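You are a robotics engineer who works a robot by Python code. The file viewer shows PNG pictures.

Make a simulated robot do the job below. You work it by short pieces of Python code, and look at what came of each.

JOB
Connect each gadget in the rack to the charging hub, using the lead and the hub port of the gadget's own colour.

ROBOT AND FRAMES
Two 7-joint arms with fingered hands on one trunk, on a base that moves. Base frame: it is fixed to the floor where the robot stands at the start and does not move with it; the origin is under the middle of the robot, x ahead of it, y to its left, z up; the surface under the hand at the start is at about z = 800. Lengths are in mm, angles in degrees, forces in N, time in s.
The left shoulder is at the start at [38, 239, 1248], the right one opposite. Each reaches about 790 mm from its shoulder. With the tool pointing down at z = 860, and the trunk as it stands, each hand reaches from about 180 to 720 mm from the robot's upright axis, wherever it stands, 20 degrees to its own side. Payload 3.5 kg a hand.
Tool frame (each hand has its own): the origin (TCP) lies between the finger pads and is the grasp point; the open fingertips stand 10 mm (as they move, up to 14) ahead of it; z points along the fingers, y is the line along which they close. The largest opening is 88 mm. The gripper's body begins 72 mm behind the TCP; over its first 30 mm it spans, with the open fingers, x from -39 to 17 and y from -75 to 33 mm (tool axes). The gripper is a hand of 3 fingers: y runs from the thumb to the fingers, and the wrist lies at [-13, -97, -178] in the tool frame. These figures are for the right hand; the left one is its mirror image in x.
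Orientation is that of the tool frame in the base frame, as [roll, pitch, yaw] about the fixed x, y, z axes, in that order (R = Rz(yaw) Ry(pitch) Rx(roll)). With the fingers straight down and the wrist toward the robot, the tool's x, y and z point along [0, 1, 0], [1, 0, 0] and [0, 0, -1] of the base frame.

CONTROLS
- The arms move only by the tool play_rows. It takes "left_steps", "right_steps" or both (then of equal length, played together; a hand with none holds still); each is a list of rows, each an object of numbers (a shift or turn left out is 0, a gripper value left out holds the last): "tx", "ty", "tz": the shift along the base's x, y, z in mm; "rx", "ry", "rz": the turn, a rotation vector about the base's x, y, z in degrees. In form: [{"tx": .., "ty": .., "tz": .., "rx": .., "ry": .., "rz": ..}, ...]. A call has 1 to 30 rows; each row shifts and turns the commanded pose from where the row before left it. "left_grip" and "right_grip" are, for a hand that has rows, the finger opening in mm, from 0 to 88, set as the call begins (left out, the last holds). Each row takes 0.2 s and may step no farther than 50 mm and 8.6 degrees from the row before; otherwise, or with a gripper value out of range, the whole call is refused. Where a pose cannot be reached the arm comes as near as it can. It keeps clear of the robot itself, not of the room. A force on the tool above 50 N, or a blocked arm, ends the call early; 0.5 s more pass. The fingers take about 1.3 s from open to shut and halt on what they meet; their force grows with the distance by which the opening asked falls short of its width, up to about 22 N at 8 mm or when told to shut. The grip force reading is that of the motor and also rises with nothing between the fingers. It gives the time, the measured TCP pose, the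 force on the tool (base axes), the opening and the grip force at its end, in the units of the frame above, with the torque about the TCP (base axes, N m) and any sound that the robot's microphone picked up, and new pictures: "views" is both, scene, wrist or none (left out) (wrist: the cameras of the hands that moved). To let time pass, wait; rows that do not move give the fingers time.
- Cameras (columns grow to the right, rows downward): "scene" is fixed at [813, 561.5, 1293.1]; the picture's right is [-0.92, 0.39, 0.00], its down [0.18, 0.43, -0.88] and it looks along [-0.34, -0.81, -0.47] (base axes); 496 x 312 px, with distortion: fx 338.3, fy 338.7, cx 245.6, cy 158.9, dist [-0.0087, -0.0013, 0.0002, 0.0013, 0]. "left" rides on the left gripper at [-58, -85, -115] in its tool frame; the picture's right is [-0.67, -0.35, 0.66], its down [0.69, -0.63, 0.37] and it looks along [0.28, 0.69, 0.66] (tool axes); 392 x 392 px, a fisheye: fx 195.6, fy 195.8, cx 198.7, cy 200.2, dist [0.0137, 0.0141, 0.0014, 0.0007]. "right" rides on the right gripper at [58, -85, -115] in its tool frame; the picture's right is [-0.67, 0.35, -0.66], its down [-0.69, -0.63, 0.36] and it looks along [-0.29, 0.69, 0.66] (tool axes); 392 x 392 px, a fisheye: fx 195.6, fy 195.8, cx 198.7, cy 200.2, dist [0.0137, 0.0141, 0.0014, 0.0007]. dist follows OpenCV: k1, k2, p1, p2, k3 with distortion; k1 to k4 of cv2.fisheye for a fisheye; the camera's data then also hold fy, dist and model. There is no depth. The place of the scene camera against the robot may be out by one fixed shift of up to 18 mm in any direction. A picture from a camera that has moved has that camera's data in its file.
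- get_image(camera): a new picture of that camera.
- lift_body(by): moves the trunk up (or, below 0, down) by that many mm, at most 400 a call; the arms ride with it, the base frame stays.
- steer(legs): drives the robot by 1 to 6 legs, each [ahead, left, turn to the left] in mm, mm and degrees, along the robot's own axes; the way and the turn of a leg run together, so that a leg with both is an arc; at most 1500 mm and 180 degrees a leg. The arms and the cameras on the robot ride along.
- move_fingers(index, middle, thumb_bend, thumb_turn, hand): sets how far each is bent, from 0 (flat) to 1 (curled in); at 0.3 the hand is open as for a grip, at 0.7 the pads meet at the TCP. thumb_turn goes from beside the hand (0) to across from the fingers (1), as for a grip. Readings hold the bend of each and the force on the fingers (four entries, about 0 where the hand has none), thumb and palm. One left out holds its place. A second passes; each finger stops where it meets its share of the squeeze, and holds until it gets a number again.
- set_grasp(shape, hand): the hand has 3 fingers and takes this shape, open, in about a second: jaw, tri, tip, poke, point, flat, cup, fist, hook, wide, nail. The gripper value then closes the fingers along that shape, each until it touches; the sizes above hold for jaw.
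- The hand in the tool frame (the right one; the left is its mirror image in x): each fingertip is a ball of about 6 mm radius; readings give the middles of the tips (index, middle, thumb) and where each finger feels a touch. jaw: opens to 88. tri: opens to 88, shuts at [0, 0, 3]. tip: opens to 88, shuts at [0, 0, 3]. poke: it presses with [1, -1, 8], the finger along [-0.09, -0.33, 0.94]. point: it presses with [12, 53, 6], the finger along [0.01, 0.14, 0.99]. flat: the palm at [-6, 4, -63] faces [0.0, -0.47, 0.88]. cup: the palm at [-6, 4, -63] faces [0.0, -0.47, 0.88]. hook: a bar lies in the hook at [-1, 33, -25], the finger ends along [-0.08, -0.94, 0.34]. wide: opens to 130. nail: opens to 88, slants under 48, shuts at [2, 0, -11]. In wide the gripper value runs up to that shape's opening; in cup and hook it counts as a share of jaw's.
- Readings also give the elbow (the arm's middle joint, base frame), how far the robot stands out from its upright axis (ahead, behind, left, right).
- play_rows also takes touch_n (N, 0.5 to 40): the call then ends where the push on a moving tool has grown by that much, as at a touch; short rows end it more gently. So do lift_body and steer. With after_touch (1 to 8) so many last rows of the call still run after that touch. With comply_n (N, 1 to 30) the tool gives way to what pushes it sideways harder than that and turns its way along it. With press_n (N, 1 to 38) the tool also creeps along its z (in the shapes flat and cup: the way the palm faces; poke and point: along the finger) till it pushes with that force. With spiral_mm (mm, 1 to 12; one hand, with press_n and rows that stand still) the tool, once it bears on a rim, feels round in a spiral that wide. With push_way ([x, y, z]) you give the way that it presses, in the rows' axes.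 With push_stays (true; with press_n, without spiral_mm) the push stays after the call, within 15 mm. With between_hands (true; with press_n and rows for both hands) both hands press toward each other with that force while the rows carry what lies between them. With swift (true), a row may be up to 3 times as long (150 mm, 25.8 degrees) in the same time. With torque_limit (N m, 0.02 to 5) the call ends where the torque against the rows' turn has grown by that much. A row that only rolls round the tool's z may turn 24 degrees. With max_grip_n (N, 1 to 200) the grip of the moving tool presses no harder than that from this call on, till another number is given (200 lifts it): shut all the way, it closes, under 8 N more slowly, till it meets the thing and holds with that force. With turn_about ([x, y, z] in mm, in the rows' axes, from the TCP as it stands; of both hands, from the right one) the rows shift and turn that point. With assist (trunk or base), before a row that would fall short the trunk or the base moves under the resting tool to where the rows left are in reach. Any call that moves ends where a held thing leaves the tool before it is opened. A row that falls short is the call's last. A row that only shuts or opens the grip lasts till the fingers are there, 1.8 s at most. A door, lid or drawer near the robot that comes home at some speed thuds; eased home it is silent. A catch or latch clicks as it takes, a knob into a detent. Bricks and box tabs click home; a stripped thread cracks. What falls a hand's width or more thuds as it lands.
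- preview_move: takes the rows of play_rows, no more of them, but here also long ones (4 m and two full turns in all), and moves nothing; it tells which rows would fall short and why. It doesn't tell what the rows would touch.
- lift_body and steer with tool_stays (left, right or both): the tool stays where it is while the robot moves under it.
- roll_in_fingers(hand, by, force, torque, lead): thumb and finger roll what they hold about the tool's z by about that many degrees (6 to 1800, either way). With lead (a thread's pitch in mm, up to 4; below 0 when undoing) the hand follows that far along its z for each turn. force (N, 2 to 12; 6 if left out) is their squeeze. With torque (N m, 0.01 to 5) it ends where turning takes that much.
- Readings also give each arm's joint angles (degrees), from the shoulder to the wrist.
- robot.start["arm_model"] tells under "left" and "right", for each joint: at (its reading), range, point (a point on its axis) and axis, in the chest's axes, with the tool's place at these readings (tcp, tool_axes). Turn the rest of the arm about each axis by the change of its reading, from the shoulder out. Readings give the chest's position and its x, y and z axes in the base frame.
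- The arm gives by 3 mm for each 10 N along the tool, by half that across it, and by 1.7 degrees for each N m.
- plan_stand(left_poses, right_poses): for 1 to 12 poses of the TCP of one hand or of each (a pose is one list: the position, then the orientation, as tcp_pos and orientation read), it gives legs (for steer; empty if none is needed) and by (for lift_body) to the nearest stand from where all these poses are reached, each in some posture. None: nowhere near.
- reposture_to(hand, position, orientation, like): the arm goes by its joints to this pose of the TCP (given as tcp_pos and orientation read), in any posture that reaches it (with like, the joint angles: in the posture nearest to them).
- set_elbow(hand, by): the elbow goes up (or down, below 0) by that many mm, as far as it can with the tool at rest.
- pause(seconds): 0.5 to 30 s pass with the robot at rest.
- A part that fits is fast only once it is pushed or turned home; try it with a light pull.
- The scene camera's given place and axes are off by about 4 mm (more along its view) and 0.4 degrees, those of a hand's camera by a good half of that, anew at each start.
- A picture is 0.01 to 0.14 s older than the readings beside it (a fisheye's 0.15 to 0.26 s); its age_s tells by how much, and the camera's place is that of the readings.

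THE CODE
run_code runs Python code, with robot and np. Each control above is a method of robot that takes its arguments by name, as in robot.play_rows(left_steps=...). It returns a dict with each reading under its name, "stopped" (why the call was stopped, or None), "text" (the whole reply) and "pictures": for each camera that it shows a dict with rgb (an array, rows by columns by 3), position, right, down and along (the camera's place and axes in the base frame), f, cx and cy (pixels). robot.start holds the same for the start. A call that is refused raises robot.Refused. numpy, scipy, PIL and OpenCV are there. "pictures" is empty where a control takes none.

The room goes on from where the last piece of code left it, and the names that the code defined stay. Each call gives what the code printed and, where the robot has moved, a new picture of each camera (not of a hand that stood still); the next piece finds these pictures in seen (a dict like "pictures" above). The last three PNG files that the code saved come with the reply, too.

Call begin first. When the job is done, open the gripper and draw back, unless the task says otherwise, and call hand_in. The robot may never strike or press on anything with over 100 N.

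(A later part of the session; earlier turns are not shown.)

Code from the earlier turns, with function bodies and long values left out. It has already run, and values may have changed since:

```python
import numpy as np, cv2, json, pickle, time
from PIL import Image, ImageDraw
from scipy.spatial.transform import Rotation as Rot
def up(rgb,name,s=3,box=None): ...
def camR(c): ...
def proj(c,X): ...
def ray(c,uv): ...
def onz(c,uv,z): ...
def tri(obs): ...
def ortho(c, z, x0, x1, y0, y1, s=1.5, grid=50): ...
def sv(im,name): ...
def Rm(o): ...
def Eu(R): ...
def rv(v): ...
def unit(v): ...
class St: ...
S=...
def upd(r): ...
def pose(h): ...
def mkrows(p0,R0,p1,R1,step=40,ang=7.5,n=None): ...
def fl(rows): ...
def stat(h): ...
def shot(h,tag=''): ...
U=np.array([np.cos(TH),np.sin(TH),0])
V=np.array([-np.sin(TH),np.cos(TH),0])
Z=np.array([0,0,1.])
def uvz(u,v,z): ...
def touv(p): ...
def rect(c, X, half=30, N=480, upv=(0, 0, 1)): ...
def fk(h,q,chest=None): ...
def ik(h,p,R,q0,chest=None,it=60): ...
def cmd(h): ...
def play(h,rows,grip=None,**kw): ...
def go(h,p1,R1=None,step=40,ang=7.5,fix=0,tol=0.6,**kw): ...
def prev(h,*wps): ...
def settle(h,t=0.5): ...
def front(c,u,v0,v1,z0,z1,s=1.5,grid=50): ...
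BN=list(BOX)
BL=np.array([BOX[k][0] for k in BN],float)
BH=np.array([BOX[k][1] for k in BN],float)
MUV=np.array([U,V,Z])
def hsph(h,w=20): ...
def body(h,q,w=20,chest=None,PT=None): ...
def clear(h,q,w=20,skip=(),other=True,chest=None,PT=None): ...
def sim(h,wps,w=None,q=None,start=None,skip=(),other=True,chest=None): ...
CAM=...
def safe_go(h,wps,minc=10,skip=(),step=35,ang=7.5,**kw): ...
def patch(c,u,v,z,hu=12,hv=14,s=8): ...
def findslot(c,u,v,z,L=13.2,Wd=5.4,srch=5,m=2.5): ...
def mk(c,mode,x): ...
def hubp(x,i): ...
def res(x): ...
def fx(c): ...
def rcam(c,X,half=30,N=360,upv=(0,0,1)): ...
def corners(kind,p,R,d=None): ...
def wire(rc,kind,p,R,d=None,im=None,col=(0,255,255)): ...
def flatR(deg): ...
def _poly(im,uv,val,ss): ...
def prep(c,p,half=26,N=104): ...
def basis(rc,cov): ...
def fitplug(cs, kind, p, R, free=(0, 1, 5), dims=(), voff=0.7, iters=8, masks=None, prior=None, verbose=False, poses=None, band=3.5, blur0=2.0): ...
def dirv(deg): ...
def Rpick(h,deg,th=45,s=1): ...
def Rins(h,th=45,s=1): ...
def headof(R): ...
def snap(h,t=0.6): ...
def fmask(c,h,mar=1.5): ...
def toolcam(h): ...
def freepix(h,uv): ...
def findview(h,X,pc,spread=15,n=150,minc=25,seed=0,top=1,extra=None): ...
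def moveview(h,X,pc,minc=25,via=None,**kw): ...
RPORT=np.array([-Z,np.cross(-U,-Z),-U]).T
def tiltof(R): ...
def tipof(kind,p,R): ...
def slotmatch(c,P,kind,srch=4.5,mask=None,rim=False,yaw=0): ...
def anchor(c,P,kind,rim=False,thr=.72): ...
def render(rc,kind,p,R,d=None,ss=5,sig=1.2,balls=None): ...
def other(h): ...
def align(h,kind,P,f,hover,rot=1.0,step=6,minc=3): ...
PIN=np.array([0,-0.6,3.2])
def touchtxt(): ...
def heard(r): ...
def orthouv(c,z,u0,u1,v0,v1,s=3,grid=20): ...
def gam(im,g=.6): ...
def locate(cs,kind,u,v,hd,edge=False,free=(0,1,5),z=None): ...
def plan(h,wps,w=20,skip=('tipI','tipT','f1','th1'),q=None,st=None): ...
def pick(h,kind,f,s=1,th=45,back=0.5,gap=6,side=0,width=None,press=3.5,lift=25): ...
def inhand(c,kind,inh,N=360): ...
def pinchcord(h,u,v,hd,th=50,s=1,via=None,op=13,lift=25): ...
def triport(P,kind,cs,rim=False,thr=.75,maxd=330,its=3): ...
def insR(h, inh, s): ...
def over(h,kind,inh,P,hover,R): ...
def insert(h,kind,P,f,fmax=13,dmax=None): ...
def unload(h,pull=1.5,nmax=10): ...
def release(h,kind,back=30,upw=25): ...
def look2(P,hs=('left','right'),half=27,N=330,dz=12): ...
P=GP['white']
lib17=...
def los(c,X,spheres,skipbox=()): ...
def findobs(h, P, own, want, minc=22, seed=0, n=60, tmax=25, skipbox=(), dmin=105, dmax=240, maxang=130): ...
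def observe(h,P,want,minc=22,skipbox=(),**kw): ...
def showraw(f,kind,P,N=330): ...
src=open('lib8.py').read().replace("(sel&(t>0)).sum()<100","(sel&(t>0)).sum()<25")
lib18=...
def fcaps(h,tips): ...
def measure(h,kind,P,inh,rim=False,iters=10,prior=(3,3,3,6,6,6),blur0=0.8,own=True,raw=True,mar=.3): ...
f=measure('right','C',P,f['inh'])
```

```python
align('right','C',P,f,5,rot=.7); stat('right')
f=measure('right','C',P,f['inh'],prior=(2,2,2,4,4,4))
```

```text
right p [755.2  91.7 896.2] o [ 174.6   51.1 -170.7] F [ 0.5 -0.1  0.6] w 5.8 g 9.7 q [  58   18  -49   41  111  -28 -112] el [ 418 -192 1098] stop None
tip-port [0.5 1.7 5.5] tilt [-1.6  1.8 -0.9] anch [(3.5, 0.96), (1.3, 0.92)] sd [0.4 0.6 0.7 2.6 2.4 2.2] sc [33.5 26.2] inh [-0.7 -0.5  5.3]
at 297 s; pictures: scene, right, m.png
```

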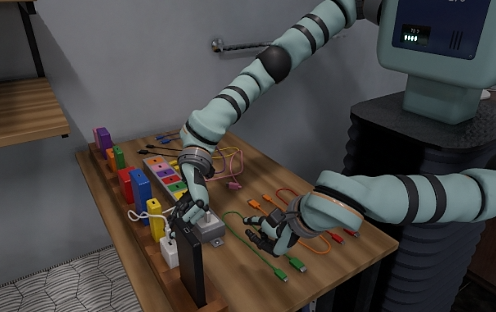

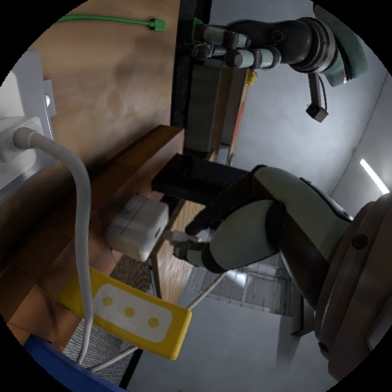

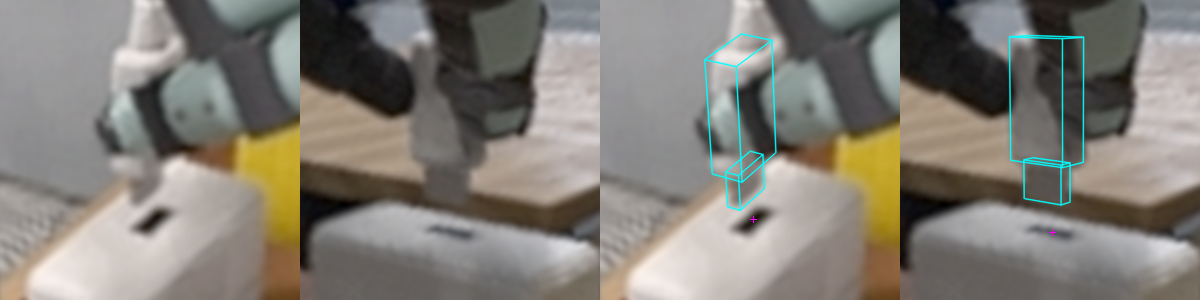

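```python
p,R=pose('right'); print('cam',touv(p+R@CAM['right'][0]))
ok=insert('right','C',P,f); print(ok); stat('right'); sv(look2(P),'a.png')
```

```text
cam [ 639.56 -132.56  917.73]
0:2(-0,-0) -0:2(-0,-1) -2:3(-1,-1) -2:1(0,-1) stopped in row 3 (right hand): the held thing left the tool; the commanded pose is now the measured one
False
right p [755.7  86.7 887.3] o [ 174.6   51.1 -170.7] F [ 0.1 -0.2  0.1] w 0.0 g 16.3 q [  57   16  -47   39  112  -29 -115] el [ 416 -190 1091] stop stopped in row 3 (right hand): the held thing left the tool; the commanded pose is now the measured one
at 303 s; pictures: scene, right, a.png
```

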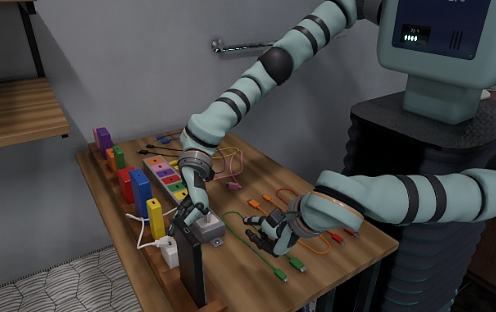

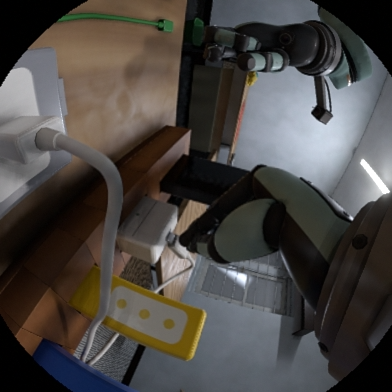

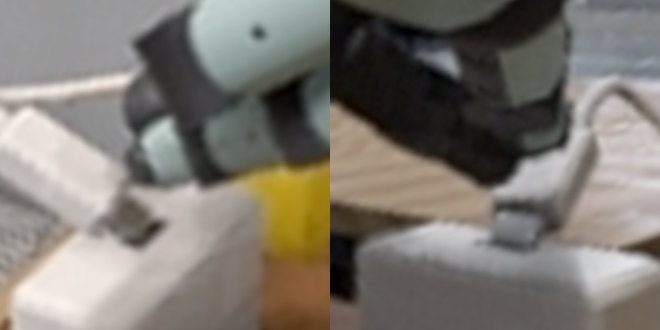

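```python
cl,cr=S.shots[-2],S.shots[-1]
# use the last anchor offsets
def like(c,ref,raw):
    c=dict(c); c['position']=c['position']+ref['position']-raw['position']; return c
al=like(cl,f['cs'][0],S.shots[f['cs'][0]['id']])
R0=rv(V*45)@RPORT; p0=P+Z*-1-R0[:,0]*17.8
g=fitplug([al,cr],'C',p0,R0,free=range(6),masks=[fmask(cl,'right',.5),fmask(cr,'right',.5)],voff=[.3,1],iters=16,prior=[5,5,5,20,20,20],band=2.5,blur0=1.5)
print(touv(g['p']-P),touv(tipof('C',g['p'],g['R'])-P),'axis',touv(g['R'][:,0]),'width dir',touv(g['R'][:,1]),g['sc'],g['sd'])
sv(np.vstack([gam(g['im']),np.hstack([gam(rect(c,g['p'],40,260)) for c in(al,cr)])]),'a.png'); up(np.array(Image.open('a.png')),'a.png',1.6)
```

```text
[14.32 -0.03 11.67] [-0.17 -1.08  1.4 ] axis [-0.81 -0.06 -0.58] width dir [ 0.26 -0.93 -0.27] [42.  43.4] [0.43 0.99 0.52 4.34 1.39 1.7 ]
at 303 s; pictures: a.png
```

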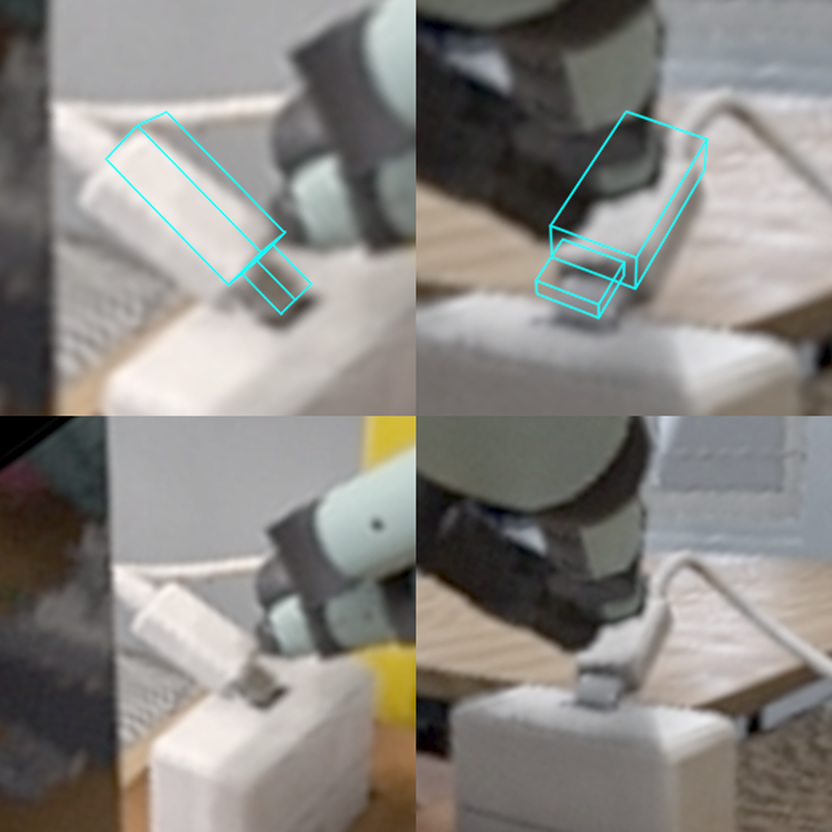

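```python
p,R=cmd('right'); go('right',p-U*6+Z*6,step=4)
play('right',[{'tx':0}]*4,grip=21)
cl=snap('left'); cr=snap('right',0); al=like(cl,f['cs'][0],S.shots[f['cs'][0]['id']])
R0=rv(V*55)@RPORT; p0=P+Z*-1.5-R0[:,0]*17.8
g=fitplug([al,cr],'C',p0,R0,free=range(6),masks=[fmask(cl,'right',.5),fmask(cr,'right',.5)],voff=[.5,1],iters=12,prior=[2,1,2,5,10,5],band=2.5,blur0=.6)
print(touv(g['p']-P),touv(tipof('C',g['p'],g['R'])-P),'axis',touv(g['R'][:,0]),'width dir',touv(g['R'][:,1]),g['sc'],g['sd'],g['off'])
sv(np.hstack([gam(g['im']),np.hstack([gam(rect(c,g['p'],40,260)) for c in(al,cr)])]),'a.png'); up(np.array(Image.open('a.png')),'a.png',1.4)
```

```text
[15.02  0.3   7.65] [-0.66 -1.49 -0.57] axis [-0.88 -0.1  -0.46] width dir [ 0.07 -0.99  0.09] [30.7 33.5] [0.45 0.56 0.63 1.41 1.19 1.22] [[-0.17  0.07]
 [ 0.41  0.48]]
at 306 s; pictures: scene, right, a.png
```

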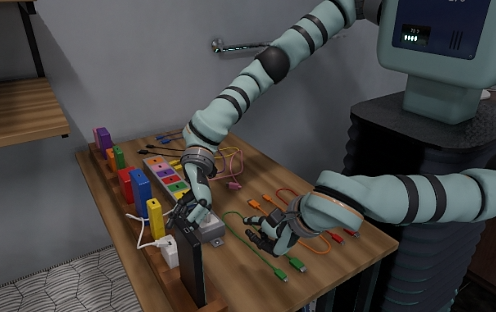

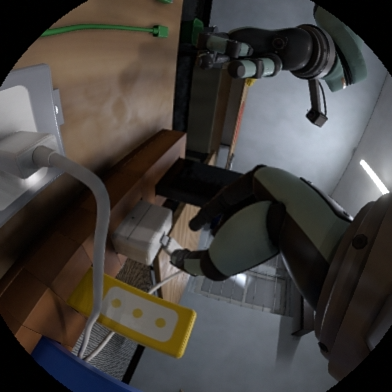

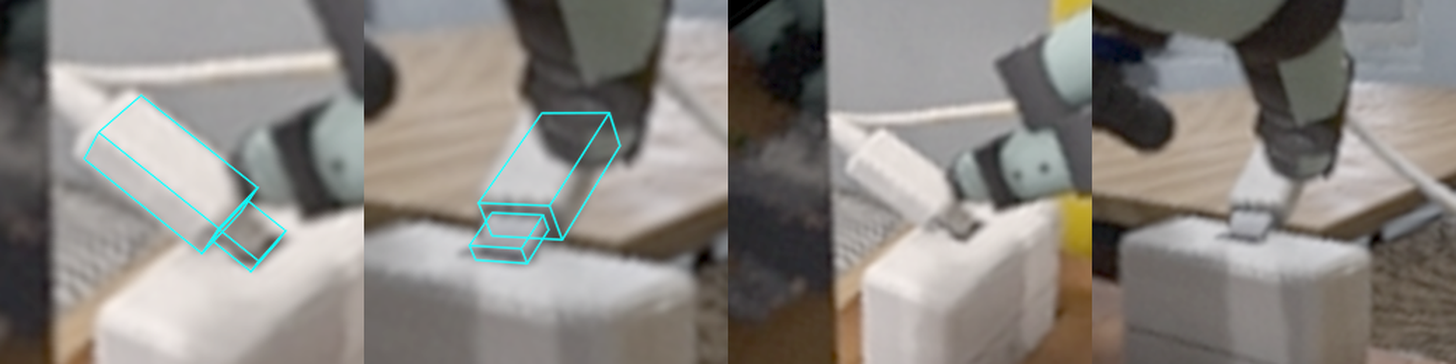

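```python
R=Rins('right',48,1)
b=g['p']-g['R'][:,0]*2.0
tips=np.array(S.r['right_fingertips']); print(tips)
tgt=b-R@PIN
off=cmd('right')[0]-cr['tp2']; print('cmd-meas',touv(off))
wps=[(tgt+off-R[:,2]*16,R),(tgt+off,R)]
plan('right',wps,w=21)
print(safe_go('right',wps[:1],minc=-5,skip=('tipI','tipT','f1','th1'),step=5,ang=3))
r=go('right',tgt+off,R,step=3,touch_n=2.5); stat('right')
cl=snap('left'); cr=snap('right',0); print('ball-b',touv(cr['tp2']+cr['tR2']@PIN-b))
sv(np.hstack([gam(rect(c,g['p'],35,360)) for c in(cl,cr)]),'a.png')
```

```text
[[  0.6  17.2   2.9]
 [ -7.7  -3.7 -39.9]
 [ -0.5 -17.3   3. ]]
cmd-meas [ 1.62 -0.6   0.6 ]
[  67   12  -52   25  113  -36 -103] 0.3 (-0.1, 'f2', 'blackG') el [ 399. -216. 1128.]
[  70    3  -42    6  120  -39 -120] 18.1 (-2.3, 'f2', 'blackG') el [ 398. -171. 1141.]
right hand would fall short: row 2 (row 2: the arm is stretched; short by 9.0 mm and 0.0 degrees; the last pose is in reach with the trunk moved by -100.0 mm; with assist the robot looks for a place from which the rows are in reach)
True
SHORT right 8.1 0.4
right p [768.   94.3 887.4] o [-179.7   42.  -169.7] F [ 0.3 -0.4 -0.9] w 22.2 g 0.1 q [  70    6  -44   11  117  -39 -115] el [ 423 -111 1141] stop None
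ball-b [-4.04  0.96  5.11]
at 311 s; pictures: scene, right, a.png
```

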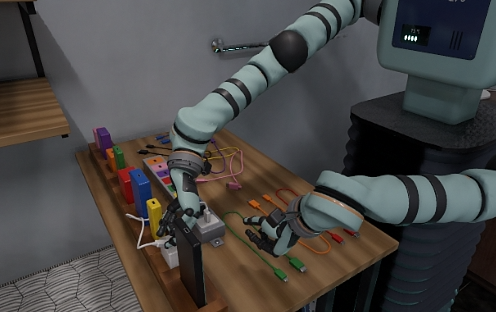

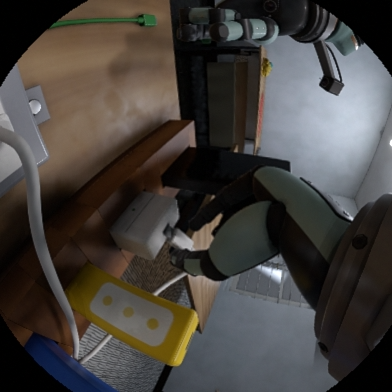

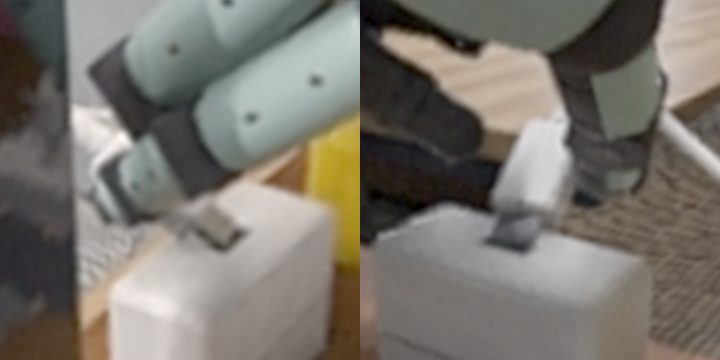

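```python
S.cmd.pop('right',None)
p,R=pose('right'); go('right',p-R[:,2]*22,step=5); stat('right'); stat('left')
r=upd(robot.lift_body(by=-100,tool_stays='both')); S.cmd={}; print(r['stopped'],r['chest position'],r['chest axes'],r['stands out']); stat('right'); stat('left')
print(clear('left',r['left_joint angles']),clear('right',r['right_joint angles']))
```

```text
right p [751.5  93.5 902.8] o [-179.9   42.  -169.8] F [ 0.9 -0.7 -0.3] w 22.2 g 0.0 q [ 65  19 -61  41 104 -32 -86] el [ 436 -184 1129] stop None
left p [622.  124.1 885.6] o [-100.4   -1.9 -155.2] F [ 0.9 -0.6 -0.3] w 9.2 g 0.1 q [ 39  14 -23  66  85 -81 148] el [ 264  329 1022] stop None
None [98.1, 17.5, 1142.7] [[0.9741, 0.1692, -0.1497], [-0.1711, 0.9853, 0.0], [0.1475, 0.0256, 0.9887]] [690.0, 264.0, 387.0, 397.0]
right p [752.1  91.6 903.7] o [-179.9   42.  -169.8] F [ 0.1  0.3 -0.2] w 22.2 g 0.1 q [ 78  38 -69  72  87 -35 -46] el [ 483 -252 1085] stop None
left p [623.6 123.9 886.2] o [-100.4   -1.9 -155.2] F [-0.1 -0.4 -0.6] w 9.2 g 0.0 q [ 45  23 -23  90  92 -94 173] el [292 370 930] stop None
(42.3, 'f2', 'table') (7.8, 'f2', 'blackG')
at 315 s; pictures: scene, right
```

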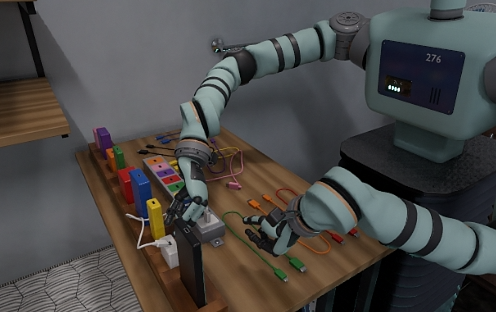

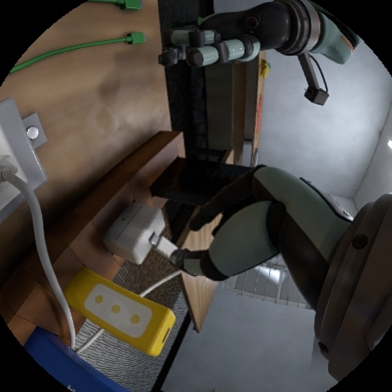

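```python
cr=snap('right'); cl=snap('left',0)
c20=fx(S.shots[20]); c18=fx(S.shots[18])
sv(np.hstack([gam(front(c,759,-70,100,820,980,3,10)) for c in(c18,c20,cl)]),'a.png')
```

```text
at 315 s; pictures: scene, a.png
```

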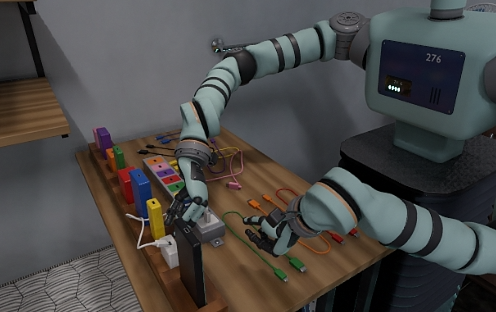

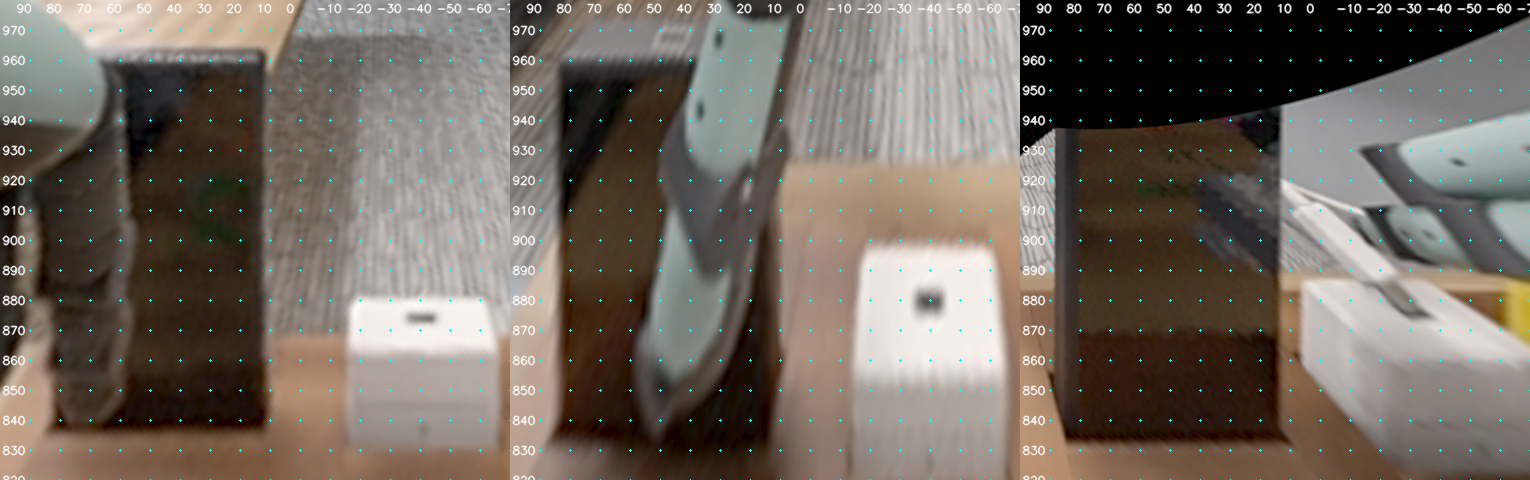

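```python
R=Rins('right',55,1); tgt=b-R@PIN
go('right',tgt-R[:,2]*18,R,step=4,ang=3,touch_n=3); cr=snap('right')
off=cmd('right')[0]-cr['tp2']; print('cmd-meas',touv(off))
r=go('right',tgt+off*.7,R,step=3,touch_n=2.5); stat('right')
cl=snap('left'); cr=snap('right',0); print('ball-b',touv(cr['tp2']+cr['tR2']@PIN-b))
ims=[]
for c in (cl,cr):
    rc=rcam(c,g['p'],35,360); rc['rgb']=gam(rc['rgb']); ims.append(rc['rgb'])
sv(np.hstack(ims),'a.png')
```

```text
cmd-meas [ 0.09 -0.13  0.21]
right p [773.9  93.5 880.8] o [ 179.9   34.7 -170.4] F [-0.3  1.1  0.6] w 22.2 g 0.1 q [ 78  30 -64  54 105 -44 -62] el [ 483 -211 1074] stop None
ball-b [ 0.43 -0.32 -1.05]
at 320 s; pictures: scene, right, a.png
```

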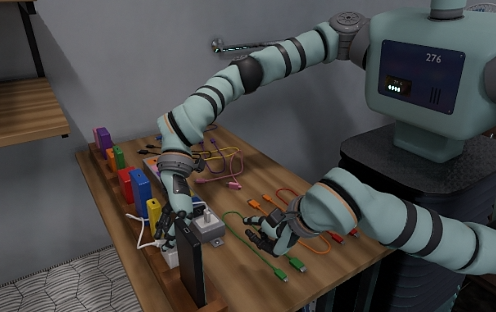

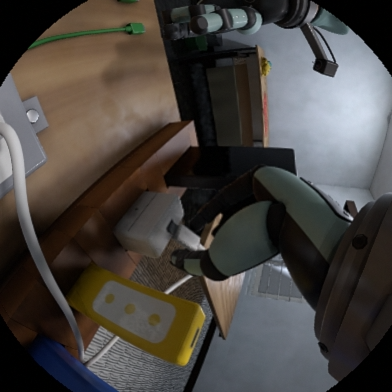

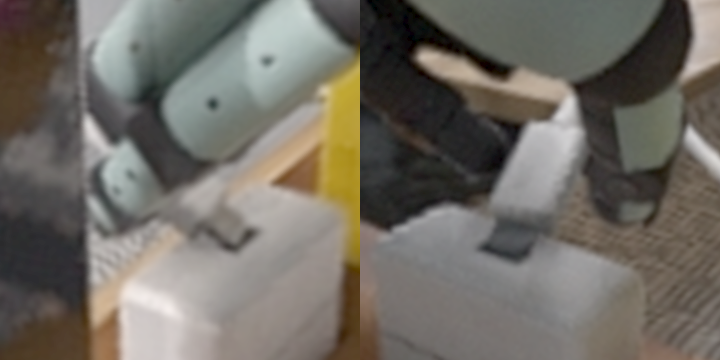

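```python
play('right',[dict(tz=0.6)])
r=play('right',[{'tx':0}]*8,grip=0,max_grip_n=6); stat('right'); print(r['right_fingertips'],r['right_finger forces'],touchtxt())
a=look2(P+U*8,half=30)
sv(a,'a.png')
```

```text
right p [773.2  93.4 881.9] o [ 179.9   34.7 -170.4] F [ 0.  -0.7 -0.1] w 10.5 g 6.0 q [ 78  30 -64  54 105 -44 -62] el [ 483 -211 1074] stop None
[[0.1, 10.8, 2.8], [-7.6, -1.7, -49.0], [0.0, -9.6, 2.1]] [5.3, 0.1, 0.0, 0.1, 5.6, 0.0] ['right_touch: [[0.1, 7.5, 3.2], -, [0.8, -4.8, 2.1]]']
at 323 s; pictures: scene, right, a.png
```

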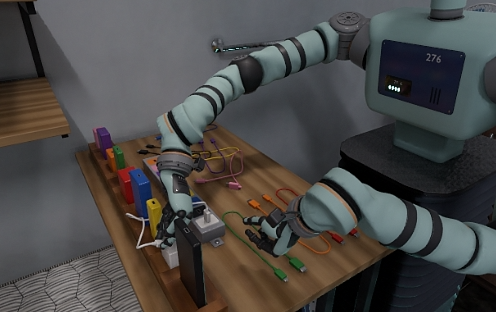

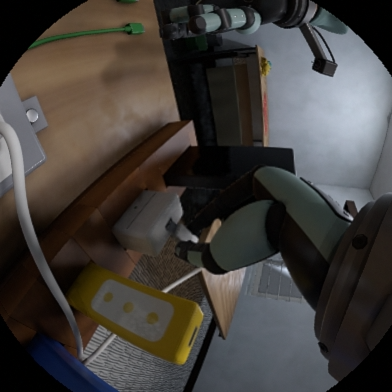

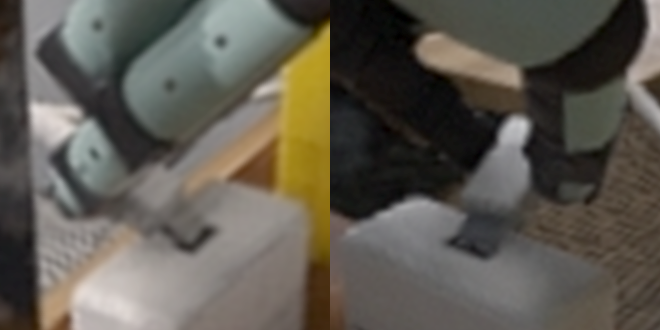

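```python
F0=touv(settle('right',.6)['right_ft_force']); print(F0)
tip=P+uvz(-0.6,0,-0.6); pc,Rc=cmd('right'); pm=cr['tp2']+Z*.6
dR=rv(V*-17); pn=tip+dR@(pm-tip)
r=play('right',mkrows(pc,Rc,pc+pn-pm,dR@Rc,2,2)+[{'tx':0}]*2); print(touv(r['right_ft_force'])-F0,r['right_finger forces'],r['stopped'])
a=look2(P+U*5,half=30)
r=play('right',[{'tx':0}]*5,grip=0,max_grip_n=3.5); print(r['right_finger forces'],r['right_width'])
phi=45.
for i in range(4):
    ax=U*np.sin(np.radians(phi))+Z*np.cos(np.radians(phi)); tg=-U*np.cos(np.radians(phi))+Z*np.sin(np.radians(phi))
    F=np.array(S.r['right_ft_force'])-F0@MUV; fa=F@ax
    d=tg*1.75+ax*np.clip((fa-1.8)*.35,-.7,.7); phi-=5
    r=play('right',[dict(tx=d[0],ty=d[1],tz=d[2]),{'tx':0},{'tx':0}]); print(phi,round(fa,1),(touv(r['right_ft_force'])-F0).round(1),r['right_finger forces'][0],r['stopped'])
sv(np.hstack([a,look2(P+U*5,half=30)]),'a.png')
```

```text
[ 0.84 -0.45 -0.6 ]
[-0.11  1.14  0.1 ] [5.5, 0.0, 0.0, 0.0, 5.5, 0.0] None
[3.3, 0.1, 0.1, 0.0, 3.2, 0.0] 7.8
40.0 -0.1 [-0.8  0.9  0.7] 3.3 None
35.0 0.1 [-0.7  0.4 -0.1] 3.5 None
30.0 -0.5 [-0.1  1.1  0.2] 3.5 None
25.0 0.1 [-1.6  1.   0.1] 3.6 None
at 332 s; pictures: scene, right, a.png
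```

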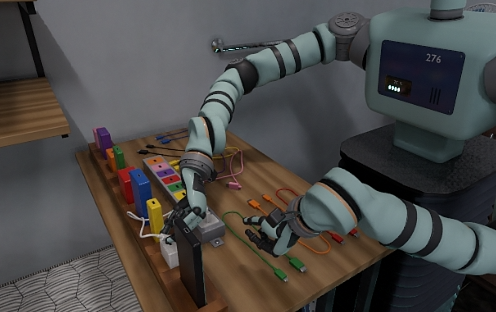

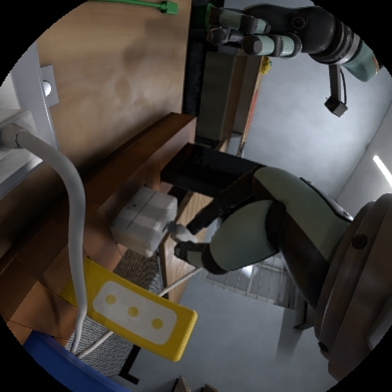

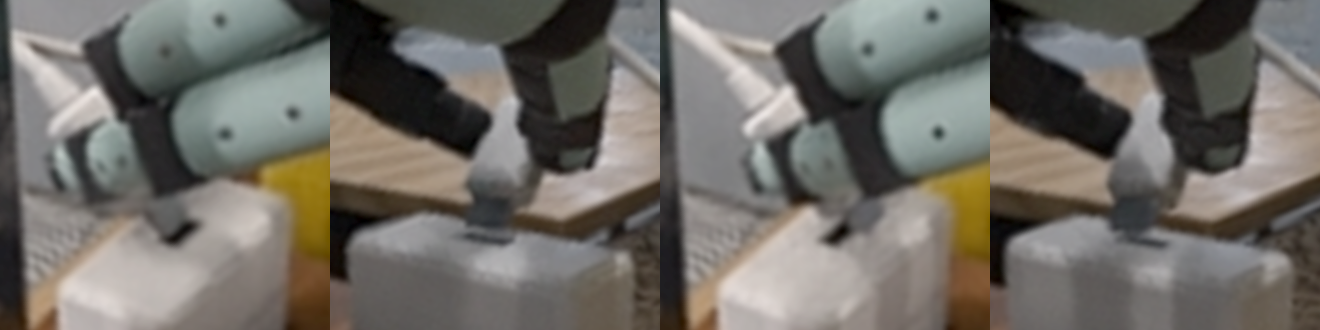

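```python
ims=[]
for i in (17,20,9):
    c=fx(S.shots[i]); ims.append(orthouv(c,871,735,795,-75,-5,6,10))
sv(np.hstack(ims),'a.png')
cr=S.shots[-1]; print(touv(cr['tp2']+cr['tR2']@PIN-P))
```

```text
[ 7.61  0.09 16.37]
at 332 s; pictures: a.png
```

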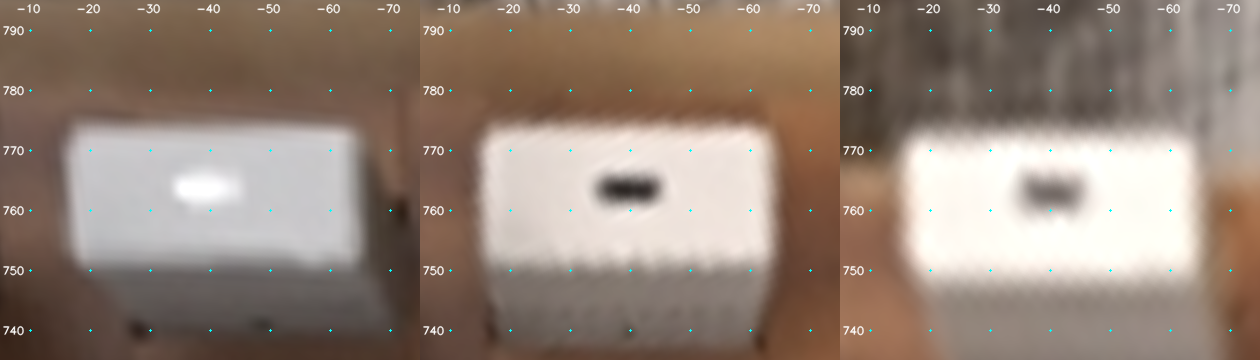

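```python
pc,Rc=cmd('right'); off=pc-(cr['tp2']+cr['tR2']@PIN)
def B(du,dz,**kw):
    r=go('right',P+U*du+Z*dz+off,Rc,step=2.5,**kw); print(du,dz,(touv(r['right_ft_force'])-F0).round(1),r['right_finger forces'][0]); return r
B(8,21); B(31,21); B(31,9,touch_n=2.5)
a=look2(P+U*15,half=30)
for du,dz in ((26,9),(22,11.5),(17.4,13.5)):
    r=B(du,dz,touch_n=3)
    if r['stopped']: break
sv(np.hstack([a,look2(P+U*15,half=30)]),'a.png')
```

```text
8 21 [-1.8  0.3  1.2] 3.5
31 21 [-0.9  0.4  0. ] 3.5
31 9 [-1.4 -0.3  0.7] 3.6
26 9 [-0.7  0.8 -0.4] 3.5
22 11.5 [-1.1  0.8  1.2] 3.4
17.4 13.5 [0.1 0.1 1. ] 3.3
at 341 s; pictures: scene, right, a.png
```

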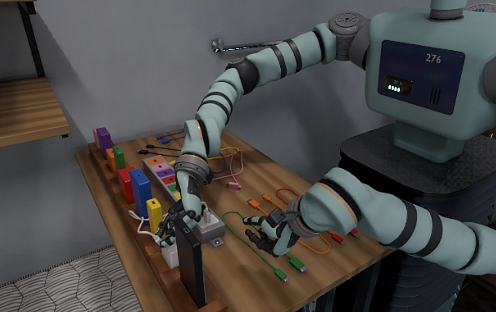

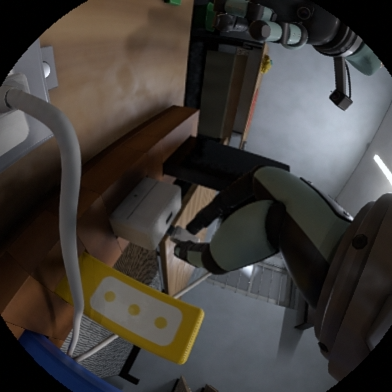

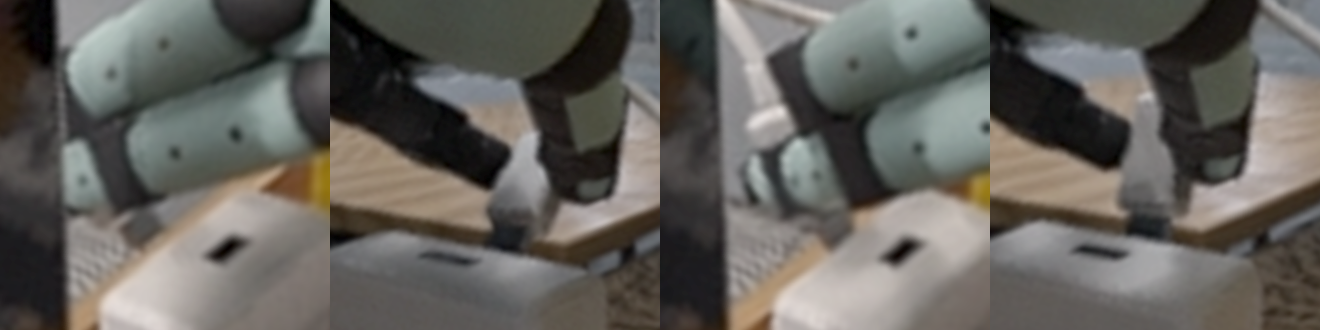

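```python
for du,dz in ((15,12.5),(12.3,13)):
    r=B(du,dz,touch_n=3)
    if r['stopped']: break
a=look2(P+U*12,half=30)
r=play('right',[{'tx':0}]*5,grip=0,max_grip_n=10); print(r['right_finger forces'],r['right_width'],r['right_fingertips'])
B(14,13); B(14,29); B(0,29)
inh=(np.array([0,.5,2.5])+(Rc.T@-Z)*2,Rc.T@rv(V*5)@RPORT)
f=measure('right','C',P,inh,prior=(3,2,2,4,12,4),iters=12); sv(a,'a.png')
```

```text
15 12.5 [0.3 1.3 0.1] 3.2
12.3 13 [-0.7  0.1  0.4] 3.4
[8.9, 0.0, 0.0, 0.0, 9.0, 0.0] 9.0 [[0.5, 9.6, 3.1], [-6.2, -2.0, -48.6], [1.2, -10.0, 2.9]]
14 13 [-1.   0.4  1.3] 9.0
14 29 [ 0.1 -0.4  0.1] 9.4
0 29 [-1.   1.2  0.5] 9.4
tip-port [-2.8  1.3 12.4] tilt [-0.9 10.2 -1.2] anch [(2.0, 0.99), (1.2, 0.95)] sd [0.3 0.6 0.9 2.7 3.2 2.1] sc [28.7 21.4] inh [-0.2 -0.   4.1]
at 349 s; pictures: scene, right, m.png, a.png
```

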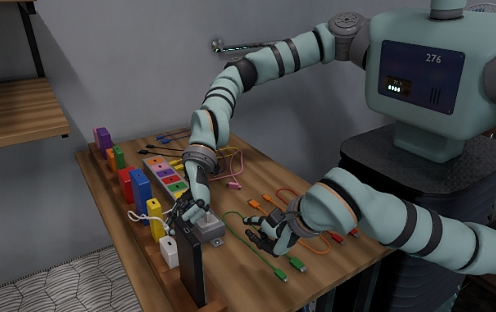

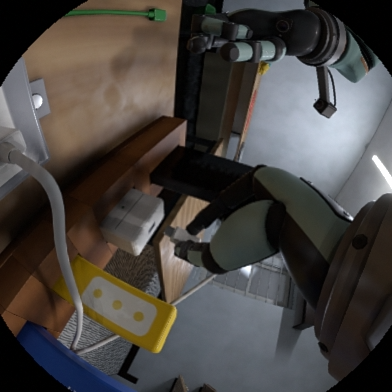

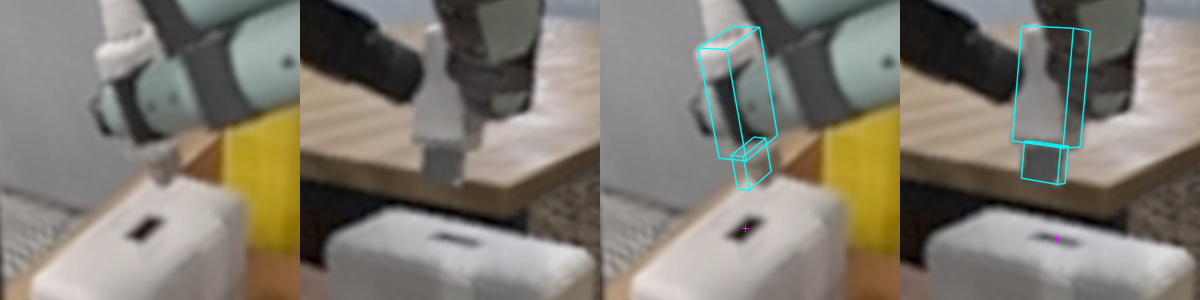

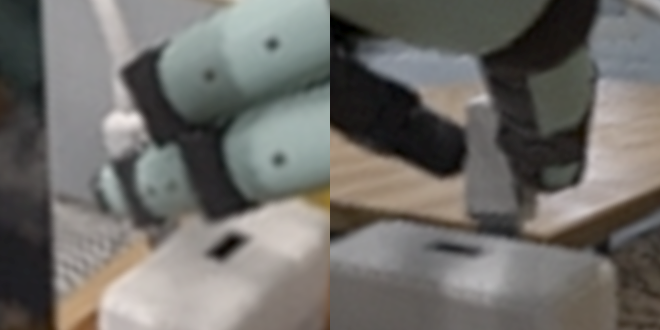

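```python
pc,Rc=cmd('right'); cr=S.shots[-1]; offb=pc-cr['tp2']; print(touv(offb))
Rc=Rins('right',50,1); off=offb*.7-Rc@np.array([.5,0,3])
go('right',P+Z*29+off,Rc,step=3,ang=3)
B(28,29)
r=play('right',[{'tx':0}]*5,grip=0,max_grip_n=4.5); print(r['right_finger forces'])
B(28,10,touch_n=2.5)
for du,dz in ((23,9.5),(18,10.5),(14.3,11)):
    r=B(du,dz,touch_n=3)
    if r['stopped']: break
sv(look2(P+U*12,half=30),'a.png')
```

```text
[-0.49 -0.32 -0.18]
28 29 [-1.  -0.   0.5] 9.4
[4.6, 0.1, 0.0, 0.0, 4.6, 0.0]
28 10 [-1.1  1.2  0.1] 4.4
23 9.5 [-0.4  1.4  0.8] 4.4
18 10.5 [-1.1  0.3  1. ] 4.5
14.3 11 [0.1 1.  0.4] 3.5
at 359 s; pictures: scene, right, a.png
```

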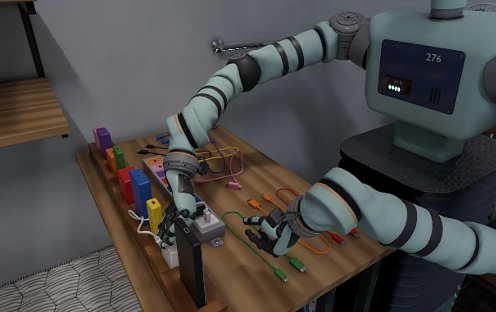

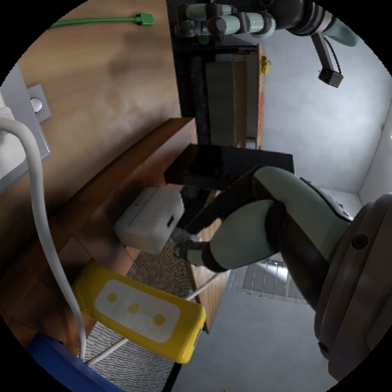

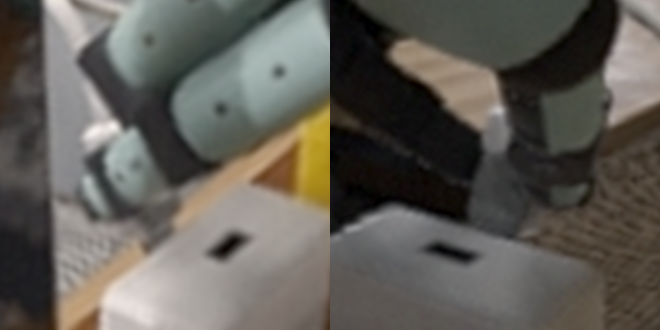

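```python
r=play('right',[{'tx':0}]*5,grip=0,max_grip_n=10); print(r['right_finger forces'],r['right_width'],r['right_fingertips'])
B(16,11); B(16,40); B(0,75); bg=snap('left'); B(0,29)
lib19=r'''
def basis(rc,cov):
    N=cov.shape[0]; t=np.clip(cov.sum(-1),0,1); g=np.linspace(-1,1,N); x,y=np.meshgrid(g,g); b=1-t
    s1=cv2.GaussianBlur(t,(0,0),2.5*rc['ppm'])
    if 'BG' in rc:
        return np.concatenate([cov,b[...,None]*rc['BG']/100,np.stack([b,b*x,b*y,b*s1,cov[...,2]*x,cov[...,2]*y],-1)],-1)
    return np.concatenate([cov,np.stack([b,b*x,b*y,b*x*y,b*x*x,b*y*y,b*s1,b*s1*x,b*s1*y,cov[...,2]*x,cov[...,2]*y],-1)],-1)
def prep(c,p,half=26,N=104):
    rc=rcam(c,p,half,N,(0.01,0.02,1)); rc['I']=rc['rgb'].astype(np.float32)
    rc['sig']=max(0.7,0.5*rc['D']/195*N/2/half); rc['ppm']=N/2/half; rc['src']=c
    g=(np.arange(N)+.5-N/2)/N*2*half
    Q=p+g[None,:,None]*rc['right']+g[:,None,None]*rc['down']; uv=proj(c,Q)
    rc['valid']=(uv.min(-1)>1)&(uv.max(-1)<390)&(np.hypot(uv[...,0]-c['cx'],uv[...,1]-c['cy'])<210)
    if c.get('bg') is not None:
        uv=uv.astype(np.float32); rc['BG']=cv2.remap(c['bg'],uv[...,0],uv[...,1],cv2.INTER_LANCZOS4).astype(np.float32)
    return rc
'''
open('lib19.py','w').write(lib19); exec(lib19)
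cl=snap('left'); cr=snap('right',0)
al,i1=anchor(cl,P,'C'); ar,i2=anchor(cr,P,'C'); print(i1,i2)
X=P+Z*24
a=rect(al,X,22,440); b_=rect(dict(al,rgb=bg['rgb']),X,22,440)
dif=np.clip(np.abs(a.astype(int)-b_).sum(2,keepdims=True)*2,0,255).repeat(3,2)
sv(np.hstack([gam(a,.8),dif,gam(rect(ar,X,22,440),.7)]),'a.png')
```

```text
[9.1, 0.1, 0.0, 0.1, 9.1, 0.0] 9.6 [[-0.1, 11.3, 3.7], [-6.8, -2.2, -49.2], [0.7, -10.0, 2.3]]
16 11 [0.  0.  0.6] 9.3
16 40 [-1.9 -0.2  1.5] 9.1
0 75 [-0.7  1.1  0.1] 9.0
0 29 [-1.6  0.7  0.1] 9.0
(2.1, 0.98) (2.0, 0.98)
at 372 s; pictures: scene, right, a.png
```

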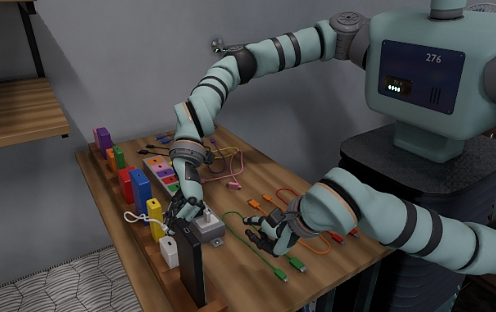

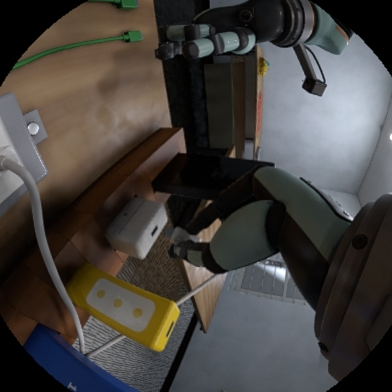

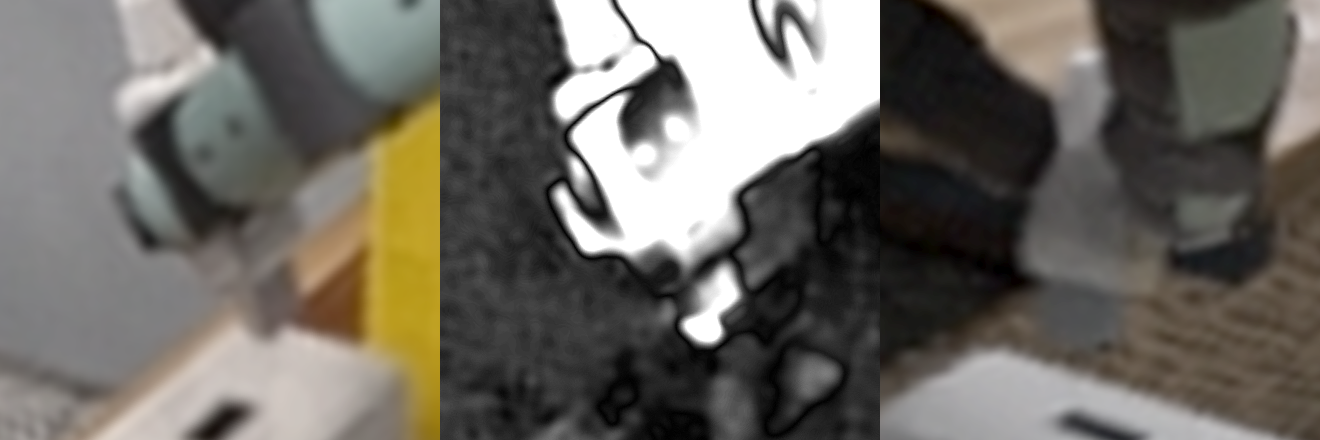

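```python
r1=rcam(al,X,22,440); r2=rcam(ar,X,22,440)
tp,e1=tri([(r1,(278,322)),(r2,(200,340))]); to,e2=tri([(r1,(165,75)),(r2,(228,58))])
print(touv(tp-P),e1,touv(to-P),e2,np.linalg.norm(tp-to),touv(unit(tp-to)))
pm=cr['tp2']+ar['position']-cr['position']; Rt=cr['tR2']; print('ball',touv(pm+Rt@np.array([.3,.6,3])-P))
al['bg']=bg['rgb']
R0=Rot.align_vectors([unit(tp-to)],[-Z])[0].as_matrix()@RPORT; p0=tp-R0[:,0]*17.8
for c in (al,ar): c['poses']=dict(c['poses']); c['poses']['right']=(pm,Rt)
g=fitplug([al,ar],'C',p0,R0,free=range(6),masks=[fmask(al,'right',.3),fmask(ar,'right',.3)],voff=.25,iters=10,prior=[2,2,2,6,8,6],band=2.5,blur0=.5)
print(touv(g['p']-P),touv(tipof('C',g['p'],g['R'])-P),tiltof(g['R']),g['sc'],g['sd'])
sv(np.hstack([wire(dict(r,rgb=gam(r['rgb'],.7)),'C',g['p'],g['R']) for r in(r1,r2)]),'a.png')
```

```text
[-5.85 -1.62 13.28] [1.5311962228669123, 1.5711531167256232] [ 4.77  2.24 39.32] [1.0553676956228428, 1.0310341196350339] 28.390784774571923 [-0.37 -0.14 -0.92]
ball [ 0.24  0.78 29.39]
[ 0.8  -0.04 28.94] [-6.06 -2.17 12.66] [-6.77 22.83  1.49] [ 7.8 17.4] [0.3  0.64 0.72 2.76 2.83 2.8 ]
at 372 s; pictures: a.png
```

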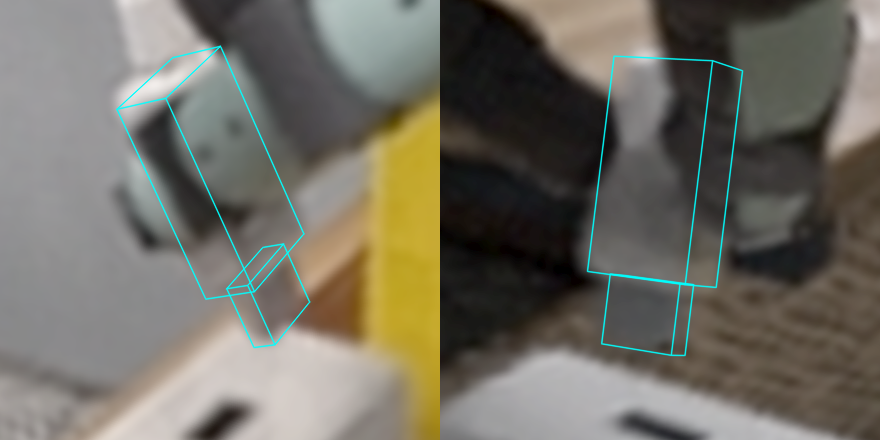

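```python
B(22,29)
r=play('right',[{'tx':0}]*5,grip=0,max_grip_n=4.5)
B(22,13,touch_n=2.5)
for du,dz in ((14,13),(11,13.3),(8.7,13.5)):
    r=B(du,dz,touch_n=3)
    if r['stopped']: break
r=play('right',[{'tx':0}]*5,grip=0,max_grip_n=11); print(r['right_finger forces'],r['right_width'],r['right_fingertips'])
B(11,13.5); B(11,29); B(0,29)
lib20=r'''
def measure(h,kind,P,inh,bg=None,rim=False,iters=10,prior=(2.5,2,2.5,5,8,5),blur0=0.7,own=True,raw=True,mar=.3,starts=(0,),cs0=None):
    o=other(h); info=[]; cs=[]
    co,ch=cs0 or (snap(o),snap(h,0))
    for c in ((co,ch) if own else (co,)):
        a,i=anchor(c,P,kind,rim); cs.append(dict(a)); info.append(i)
    if bg is not None:
        cs[0]['bg']=bg['rgb']
        a,i=anchor(bg,P,kind,rim)
        if i and i[0]!='low': cs[0]['position']=a['position']; cs[0].update({k:bg[k] for k in('right','down','along')}); info[0]=i
    pm,Rt=ch['tp2'],ch['tR2']
    if own: pm=pm+cs[1]['position']-ch['position']
    ms=[]
    for c in cs:
        c['poses']=dict(c['poses']); c['poses'][h]=(pm,Rt); ms.append(fmask(c,h,mar))
    vo=[.25 if (i and i[0]!='low') else 1.2 for i in info]
    p0=pm+Rt@inh[0]; R0=Rt@inh[1]
    if len(starts)>1:
        # pick the start pitch by the fit to the observer's picture, on one fixed window
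        rc=prep(cs[0],p0); ok=rc['valid']&ms[0](rc); best=[]
        covs={a:render(rc,kind,p0,rv(V*a)@R0,sig=rc['sig']*1.5) for a in starts}
        t=(sum(v.sum(-1) for v in covs.values())>.3).astype(np.uint8); sel=(cv2.distanceTransform(1-t,cv2.DIST_L2,3)<4)&ok
        for a,cov in covs.items():
            A=basis(rc,cov)[sel]; Y=rc['I'][sel]; C=np.linalg.solve(A.T@A+.02*np.eye(A.shape[1]),A.T@Y); best.append((np.log1p(((Y-A@C)**2).sum(1)/200).mean(),a))
        print('starts',[(a,round(float(e),2)) for e,a in best]); R0=rv(V*min(best)[1])@R0
    f=fitplug(cs,kind,p0,R0,free=range(6),masks=ms,voff=vo,iters=iters,prior=prior,band=2.5,blur0=blur0)
    f['hand']=(pm,Rt); f['inh']=(Rt.T@(f['p']-pm),Rt.T@f['R']); f['cs']=cs; f['e']=touv(tipof(kind,f['p'],f['R'])-P); f['tilt']=tiltof(f['R']); f['cs0']=(co,ch)
    tips=ch['tips'][h]; mid=(tips[0]+tips[2])/2
    print('tip-port',f['e'].round(1),'tilt',f['tilt'].round(1),'anch',info,'sd',f['sd'].round(1),'sc',f['sc'],'centre-ball',touv(Rt@(f['inh'][0]-mid)).round(1))
    X=(tipof(kind,f['p'],f['R'])+P)/2+Z*12; ims=[];rw=[]; f['rcs']=[]
    for c,of in zip(cs,f['off']):
        rc=rcam(c,X,25+max(0,f['e'][2]-8)*.5,300); rc['rgb']=gam(rc['rgb'],.7); im=wire(rc,kind,f['p'],f['R']); uv=proj(rc,P); cv2.drawMarker(im,(int(uv[0]),int(uv[1])),(255,0,255),0,7); ims.append(im); rw.append(rc['rgb']); f['rcs'].append(rc)
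    f['im2']=np.hstack((rw if raw else [])+ims); sv(f['im2'],'m.png')
    return f
'''
open('lib20.py','w').write(lib20); exec(lib20)
inh=(Rt.T@(g['p']-pm),Rt.T@rv(V*-18)@g['R'])
f=measure('right','C',P,inh,bg=bg,starts=(-16,-8,0,8,16))
```

```text
22 29 [-1.1  0.3  0.1] 9.0
22 13 [-1.9  0.9  0.9] 4.3
14 13 [-0.1  0.4  0.9] 4.3
11 13.3 [-0.2  1.2  0. ] 4.1
8.7 13.5 [ 0.  -0.3  0.4] 4.3
[9.4, 0.1, 0.0, 0.0, 9.5, 0.0] 10.7 [[0.1, 11.0, 2.5], [-7.6, -1.5, -49.0], [0.9, -10.1, 2.0]]
11 13.5 [-1.   0.8  0.5] 9.6
11 29 [-0.4 -0.   0.9] 10.2
0 29 [-1.3  0.5  0.6] 10.2
starts [(-16, 0.51), (-8, 0.38), (0, 0.12), (8, 0.38), (16, 0.72)]
tip-port [-2.3 -0.5 12.3] tilt [-3.9  9.2 -0.7] anch [(2.0, 0.99), (2.1, 0.98)] sd [0.3 0.6 0.7 2.8 2.7 2.4] sc [ 5.5 11.2] centre-ball [ 1.5 -0.8  0.3]
at 386 s; pictures: scene, m.png
```

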